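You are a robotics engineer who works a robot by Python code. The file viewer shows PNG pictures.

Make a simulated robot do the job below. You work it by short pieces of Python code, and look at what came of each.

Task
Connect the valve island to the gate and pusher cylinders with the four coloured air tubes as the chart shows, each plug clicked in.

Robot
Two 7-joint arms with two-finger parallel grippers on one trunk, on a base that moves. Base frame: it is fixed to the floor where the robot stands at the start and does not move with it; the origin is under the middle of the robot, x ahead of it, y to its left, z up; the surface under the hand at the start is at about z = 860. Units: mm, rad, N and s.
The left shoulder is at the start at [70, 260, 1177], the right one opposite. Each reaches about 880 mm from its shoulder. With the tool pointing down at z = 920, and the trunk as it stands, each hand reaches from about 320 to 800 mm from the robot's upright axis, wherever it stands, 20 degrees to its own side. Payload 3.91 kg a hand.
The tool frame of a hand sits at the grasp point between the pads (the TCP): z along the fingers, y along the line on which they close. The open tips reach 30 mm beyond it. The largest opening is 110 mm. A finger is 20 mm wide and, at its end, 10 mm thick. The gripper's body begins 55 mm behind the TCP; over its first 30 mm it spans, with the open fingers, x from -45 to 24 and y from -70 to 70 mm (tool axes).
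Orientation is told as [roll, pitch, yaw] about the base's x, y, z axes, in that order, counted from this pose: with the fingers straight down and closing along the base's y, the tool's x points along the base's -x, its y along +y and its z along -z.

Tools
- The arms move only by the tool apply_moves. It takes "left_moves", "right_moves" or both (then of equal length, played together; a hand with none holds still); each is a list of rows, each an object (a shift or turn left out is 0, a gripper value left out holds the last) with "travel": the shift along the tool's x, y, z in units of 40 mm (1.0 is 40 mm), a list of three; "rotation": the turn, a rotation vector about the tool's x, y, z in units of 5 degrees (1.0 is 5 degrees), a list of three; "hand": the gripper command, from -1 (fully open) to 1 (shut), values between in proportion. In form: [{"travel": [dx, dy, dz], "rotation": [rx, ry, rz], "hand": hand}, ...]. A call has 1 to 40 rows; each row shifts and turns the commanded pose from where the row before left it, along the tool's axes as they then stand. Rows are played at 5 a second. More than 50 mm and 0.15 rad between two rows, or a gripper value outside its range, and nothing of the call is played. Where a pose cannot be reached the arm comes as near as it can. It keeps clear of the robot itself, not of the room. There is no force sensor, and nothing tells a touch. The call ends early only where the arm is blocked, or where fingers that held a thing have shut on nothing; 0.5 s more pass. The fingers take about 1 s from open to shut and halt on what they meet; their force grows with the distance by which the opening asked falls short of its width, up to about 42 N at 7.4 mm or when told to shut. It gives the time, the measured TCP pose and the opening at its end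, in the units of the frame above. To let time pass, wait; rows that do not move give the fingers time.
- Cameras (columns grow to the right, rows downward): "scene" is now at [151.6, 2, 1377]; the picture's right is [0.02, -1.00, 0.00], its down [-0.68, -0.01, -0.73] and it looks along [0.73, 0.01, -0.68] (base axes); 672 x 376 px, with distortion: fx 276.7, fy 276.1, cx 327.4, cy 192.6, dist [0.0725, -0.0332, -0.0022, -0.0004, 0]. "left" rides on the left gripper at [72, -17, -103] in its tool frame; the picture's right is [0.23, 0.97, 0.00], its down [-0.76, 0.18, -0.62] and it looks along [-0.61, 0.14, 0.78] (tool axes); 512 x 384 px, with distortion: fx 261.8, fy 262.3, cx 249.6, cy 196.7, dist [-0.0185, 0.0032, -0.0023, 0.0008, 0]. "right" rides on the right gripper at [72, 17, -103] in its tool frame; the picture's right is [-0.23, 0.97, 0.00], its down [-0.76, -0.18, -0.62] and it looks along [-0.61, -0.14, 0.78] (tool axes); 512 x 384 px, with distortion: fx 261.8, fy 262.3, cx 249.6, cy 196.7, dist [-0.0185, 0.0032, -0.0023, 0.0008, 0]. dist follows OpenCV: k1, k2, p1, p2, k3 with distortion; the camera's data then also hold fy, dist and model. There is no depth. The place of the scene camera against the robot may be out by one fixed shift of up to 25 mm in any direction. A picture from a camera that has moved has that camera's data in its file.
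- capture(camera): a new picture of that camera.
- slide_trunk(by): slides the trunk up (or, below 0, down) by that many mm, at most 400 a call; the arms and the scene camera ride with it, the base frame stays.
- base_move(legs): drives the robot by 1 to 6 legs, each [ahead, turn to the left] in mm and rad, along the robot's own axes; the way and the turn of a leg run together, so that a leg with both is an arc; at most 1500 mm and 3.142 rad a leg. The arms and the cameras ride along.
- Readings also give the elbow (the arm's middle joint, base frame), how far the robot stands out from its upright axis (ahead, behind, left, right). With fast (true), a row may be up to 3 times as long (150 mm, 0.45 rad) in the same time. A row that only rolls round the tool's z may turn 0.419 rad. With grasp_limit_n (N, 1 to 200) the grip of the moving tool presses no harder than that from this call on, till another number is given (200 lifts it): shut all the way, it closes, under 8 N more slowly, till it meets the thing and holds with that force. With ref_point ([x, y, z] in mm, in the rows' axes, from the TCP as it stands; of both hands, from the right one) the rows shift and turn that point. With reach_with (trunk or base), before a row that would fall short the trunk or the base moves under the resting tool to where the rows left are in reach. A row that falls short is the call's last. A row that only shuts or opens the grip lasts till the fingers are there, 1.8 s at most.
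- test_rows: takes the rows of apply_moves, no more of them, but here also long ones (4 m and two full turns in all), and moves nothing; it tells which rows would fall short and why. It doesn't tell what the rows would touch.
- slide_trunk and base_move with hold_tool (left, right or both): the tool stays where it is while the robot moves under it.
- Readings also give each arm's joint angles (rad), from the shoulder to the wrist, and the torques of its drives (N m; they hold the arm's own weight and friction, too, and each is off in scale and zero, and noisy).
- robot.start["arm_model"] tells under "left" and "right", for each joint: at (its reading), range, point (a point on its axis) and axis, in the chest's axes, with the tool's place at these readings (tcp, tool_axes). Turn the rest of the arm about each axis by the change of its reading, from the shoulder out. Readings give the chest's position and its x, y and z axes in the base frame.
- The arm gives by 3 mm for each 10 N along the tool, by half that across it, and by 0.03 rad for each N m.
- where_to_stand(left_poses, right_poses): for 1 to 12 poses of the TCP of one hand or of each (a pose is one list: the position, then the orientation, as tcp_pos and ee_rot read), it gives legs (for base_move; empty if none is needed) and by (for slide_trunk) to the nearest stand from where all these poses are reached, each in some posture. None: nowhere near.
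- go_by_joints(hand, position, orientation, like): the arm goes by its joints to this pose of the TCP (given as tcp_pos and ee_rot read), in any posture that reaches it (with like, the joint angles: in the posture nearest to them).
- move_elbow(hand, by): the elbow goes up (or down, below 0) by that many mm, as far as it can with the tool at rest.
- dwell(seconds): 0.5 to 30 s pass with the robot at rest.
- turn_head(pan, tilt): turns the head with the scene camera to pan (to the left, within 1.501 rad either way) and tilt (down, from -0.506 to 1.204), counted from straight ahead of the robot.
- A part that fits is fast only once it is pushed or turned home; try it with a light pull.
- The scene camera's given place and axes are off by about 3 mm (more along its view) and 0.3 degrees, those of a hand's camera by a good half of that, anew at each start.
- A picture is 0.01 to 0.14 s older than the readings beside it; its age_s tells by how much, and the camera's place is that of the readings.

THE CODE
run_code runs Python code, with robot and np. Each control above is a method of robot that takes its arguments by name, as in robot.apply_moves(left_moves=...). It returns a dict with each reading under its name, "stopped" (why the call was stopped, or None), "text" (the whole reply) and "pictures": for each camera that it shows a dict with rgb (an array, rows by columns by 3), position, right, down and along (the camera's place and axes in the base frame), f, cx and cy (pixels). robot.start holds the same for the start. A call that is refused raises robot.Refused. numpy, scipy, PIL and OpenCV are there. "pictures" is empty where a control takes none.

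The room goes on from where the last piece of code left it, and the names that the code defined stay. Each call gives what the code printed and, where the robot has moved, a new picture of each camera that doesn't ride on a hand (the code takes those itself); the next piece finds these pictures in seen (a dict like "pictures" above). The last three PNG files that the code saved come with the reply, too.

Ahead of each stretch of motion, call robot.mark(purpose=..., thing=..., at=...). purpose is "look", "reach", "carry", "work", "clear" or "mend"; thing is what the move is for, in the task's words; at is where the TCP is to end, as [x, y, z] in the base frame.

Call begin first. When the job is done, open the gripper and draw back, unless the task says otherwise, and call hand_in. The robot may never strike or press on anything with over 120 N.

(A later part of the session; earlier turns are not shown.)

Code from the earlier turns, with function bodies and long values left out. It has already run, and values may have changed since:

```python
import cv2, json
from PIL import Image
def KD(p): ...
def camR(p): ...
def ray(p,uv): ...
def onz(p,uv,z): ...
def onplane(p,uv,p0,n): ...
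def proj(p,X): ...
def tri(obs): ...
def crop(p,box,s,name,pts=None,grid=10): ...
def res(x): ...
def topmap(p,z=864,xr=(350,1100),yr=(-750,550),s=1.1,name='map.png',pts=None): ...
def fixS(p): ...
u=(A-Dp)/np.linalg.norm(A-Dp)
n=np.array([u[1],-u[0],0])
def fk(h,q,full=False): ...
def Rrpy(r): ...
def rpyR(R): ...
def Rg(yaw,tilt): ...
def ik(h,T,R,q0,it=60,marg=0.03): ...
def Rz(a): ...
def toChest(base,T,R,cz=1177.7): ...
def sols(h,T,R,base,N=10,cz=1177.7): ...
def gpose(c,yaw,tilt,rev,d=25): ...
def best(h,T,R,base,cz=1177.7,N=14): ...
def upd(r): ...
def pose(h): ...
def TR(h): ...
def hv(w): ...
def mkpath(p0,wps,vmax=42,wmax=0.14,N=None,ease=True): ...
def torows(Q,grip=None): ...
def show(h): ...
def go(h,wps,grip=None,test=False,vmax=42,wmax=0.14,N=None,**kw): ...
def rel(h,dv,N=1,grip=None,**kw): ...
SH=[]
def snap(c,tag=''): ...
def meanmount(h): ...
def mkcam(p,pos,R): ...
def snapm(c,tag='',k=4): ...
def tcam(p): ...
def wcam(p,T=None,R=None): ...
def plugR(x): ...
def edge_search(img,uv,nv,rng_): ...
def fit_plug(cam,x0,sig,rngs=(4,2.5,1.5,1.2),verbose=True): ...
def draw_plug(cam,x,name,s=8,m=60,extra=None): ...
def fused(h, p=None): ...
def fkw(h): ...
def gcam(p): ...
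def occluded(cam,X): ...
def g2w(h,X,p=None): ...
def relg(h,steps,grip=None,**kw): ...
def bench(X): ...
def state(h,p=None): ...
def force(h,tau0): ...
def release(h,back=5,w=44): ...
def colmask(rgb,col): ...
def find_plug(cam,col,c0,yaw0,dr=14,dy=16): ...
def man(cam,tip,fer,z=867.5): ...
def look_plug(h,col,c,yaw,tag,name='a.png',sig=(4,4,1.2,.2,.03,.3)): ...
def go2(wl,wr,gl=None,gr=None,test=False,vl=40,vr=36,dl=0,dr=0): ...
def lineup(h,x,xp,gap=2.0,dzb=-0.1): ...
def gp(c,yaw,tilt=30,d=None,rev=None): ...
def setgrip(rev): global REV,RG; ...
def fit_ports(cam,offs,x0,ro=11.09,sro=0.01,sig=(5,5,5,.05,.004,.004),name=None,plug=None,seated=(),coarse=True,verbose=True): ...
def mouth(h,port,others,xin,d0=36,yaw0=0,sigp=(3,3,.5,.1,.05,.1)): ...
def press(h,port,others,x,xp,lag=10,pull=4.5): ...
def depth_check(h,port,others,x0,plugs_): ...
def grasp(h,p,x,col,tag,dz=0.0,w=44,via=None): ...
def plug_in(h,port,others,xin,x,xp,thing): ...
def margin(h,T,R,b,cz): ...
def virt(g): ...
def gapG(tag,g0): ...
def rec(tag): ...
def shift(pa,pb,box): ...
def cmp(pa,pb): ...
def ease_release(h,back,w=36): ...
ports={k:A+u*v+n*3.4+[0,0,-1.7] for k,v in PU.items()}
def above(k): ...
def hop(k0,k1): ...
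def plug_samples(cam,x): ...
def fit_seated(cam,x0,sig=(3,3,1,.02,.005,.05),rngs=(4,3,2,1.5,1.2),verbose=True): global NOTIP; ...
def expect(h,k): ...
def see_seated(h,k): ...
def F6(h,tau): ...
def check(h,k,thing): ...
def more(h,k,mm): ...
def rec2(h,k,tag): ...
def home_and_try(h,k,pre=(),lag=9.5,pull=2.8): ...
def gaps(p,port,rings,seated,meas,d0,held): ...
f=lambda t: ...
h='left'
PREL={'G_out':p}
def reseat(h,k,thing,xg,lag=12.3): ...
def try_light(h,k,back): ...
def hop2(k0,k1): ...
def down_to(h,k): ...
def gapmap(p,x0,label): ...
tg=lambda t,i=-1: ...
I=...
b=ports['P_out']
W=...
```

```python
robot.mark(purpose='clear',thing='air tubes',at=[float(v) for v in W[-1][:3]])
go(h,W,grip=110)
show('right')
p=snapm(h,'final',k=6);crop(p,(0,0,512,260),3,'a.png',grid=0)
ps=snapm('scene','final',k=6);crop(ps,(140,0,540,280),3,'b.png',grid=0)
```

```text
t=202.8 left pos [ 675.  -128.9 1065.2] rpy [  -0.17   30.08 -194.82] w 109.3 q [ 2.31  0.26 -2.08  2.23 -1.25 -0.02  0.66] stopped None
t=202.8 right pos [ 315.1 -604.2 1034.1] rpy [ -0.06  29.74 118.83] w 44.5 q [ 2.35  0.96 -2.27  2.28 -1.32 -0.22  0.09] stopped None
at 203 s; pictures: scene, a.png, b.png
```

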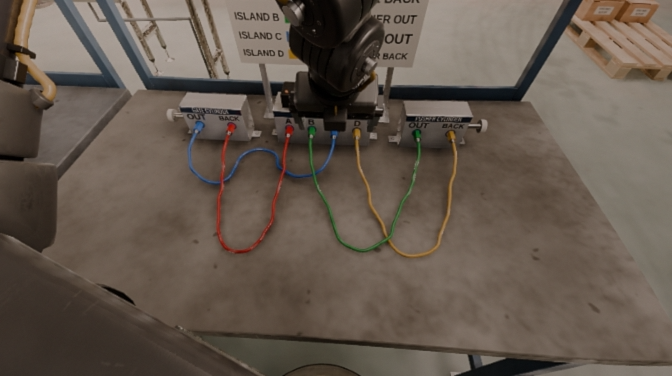

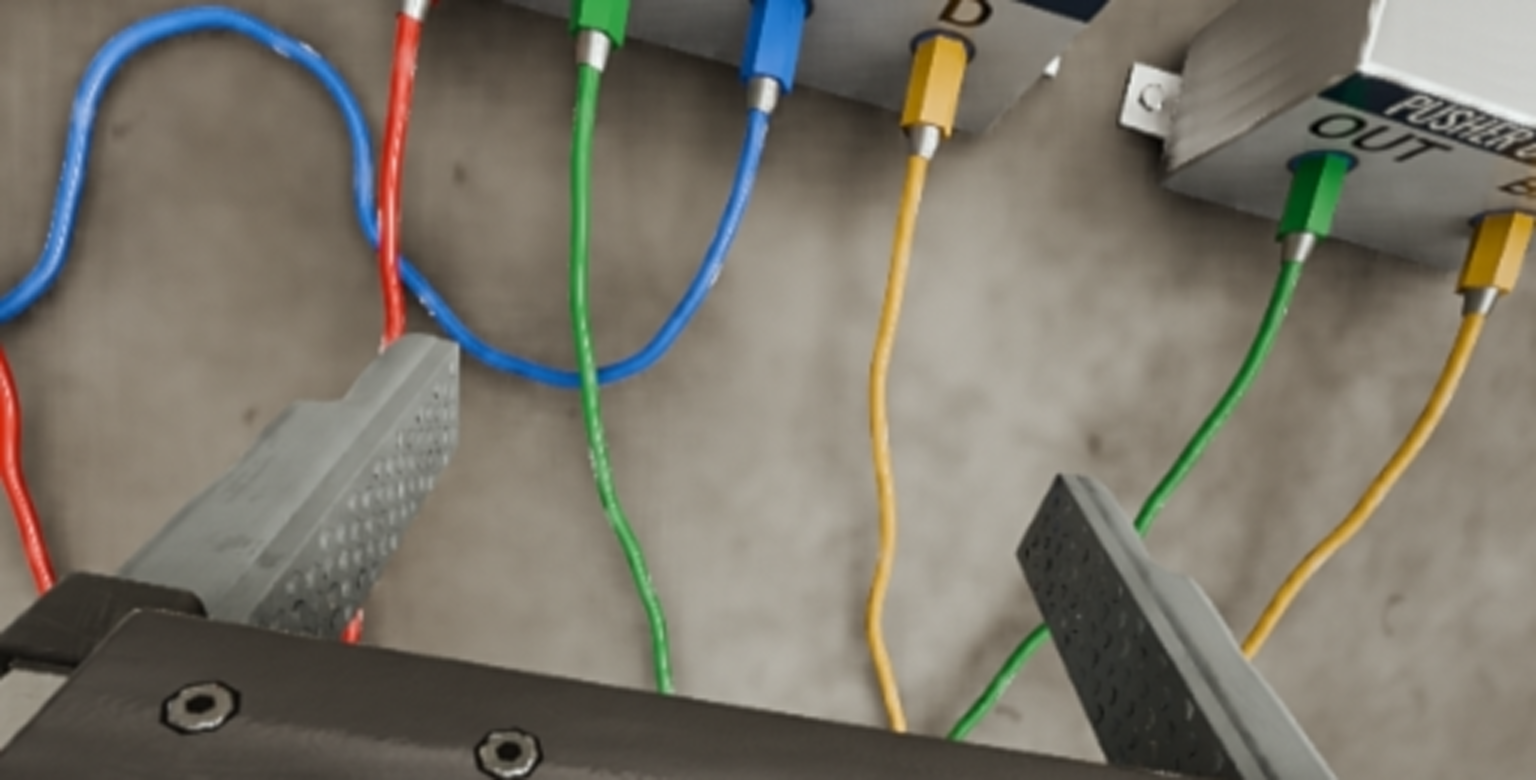

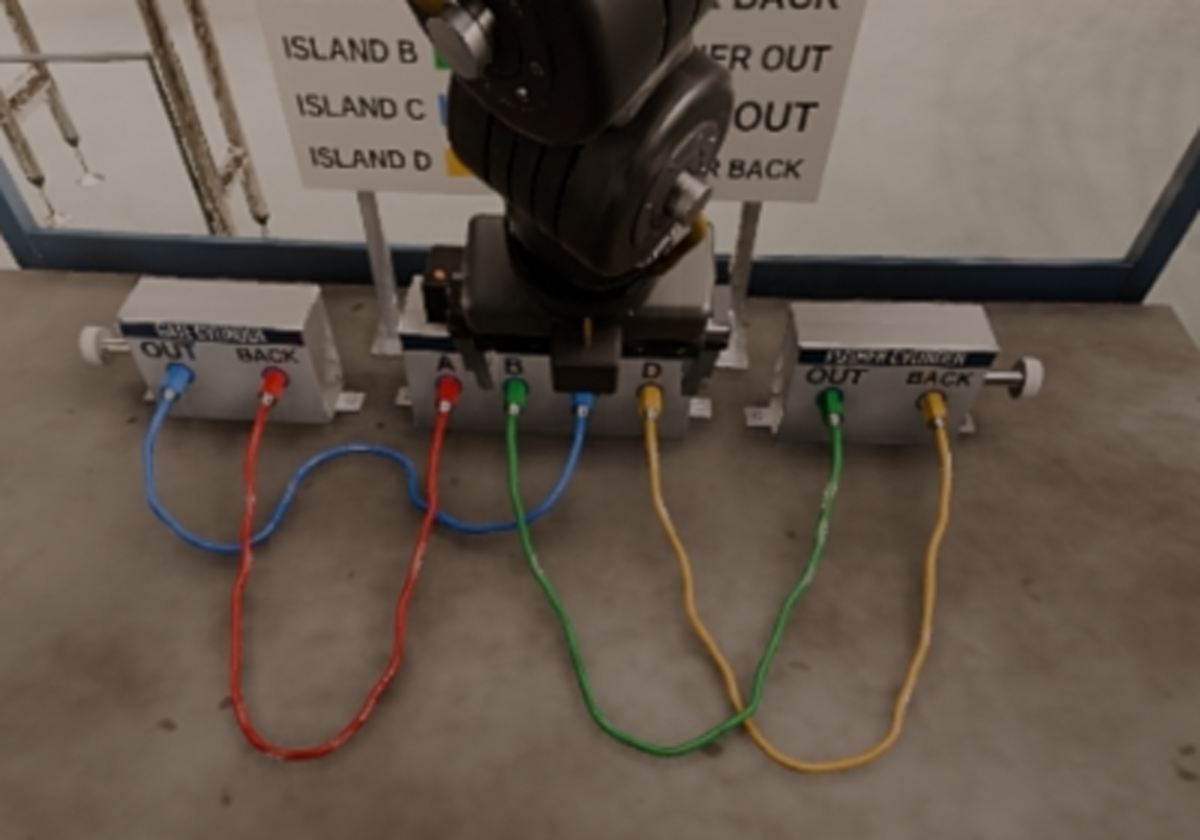

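Request:
hand_in()

```text
Handed in.
```

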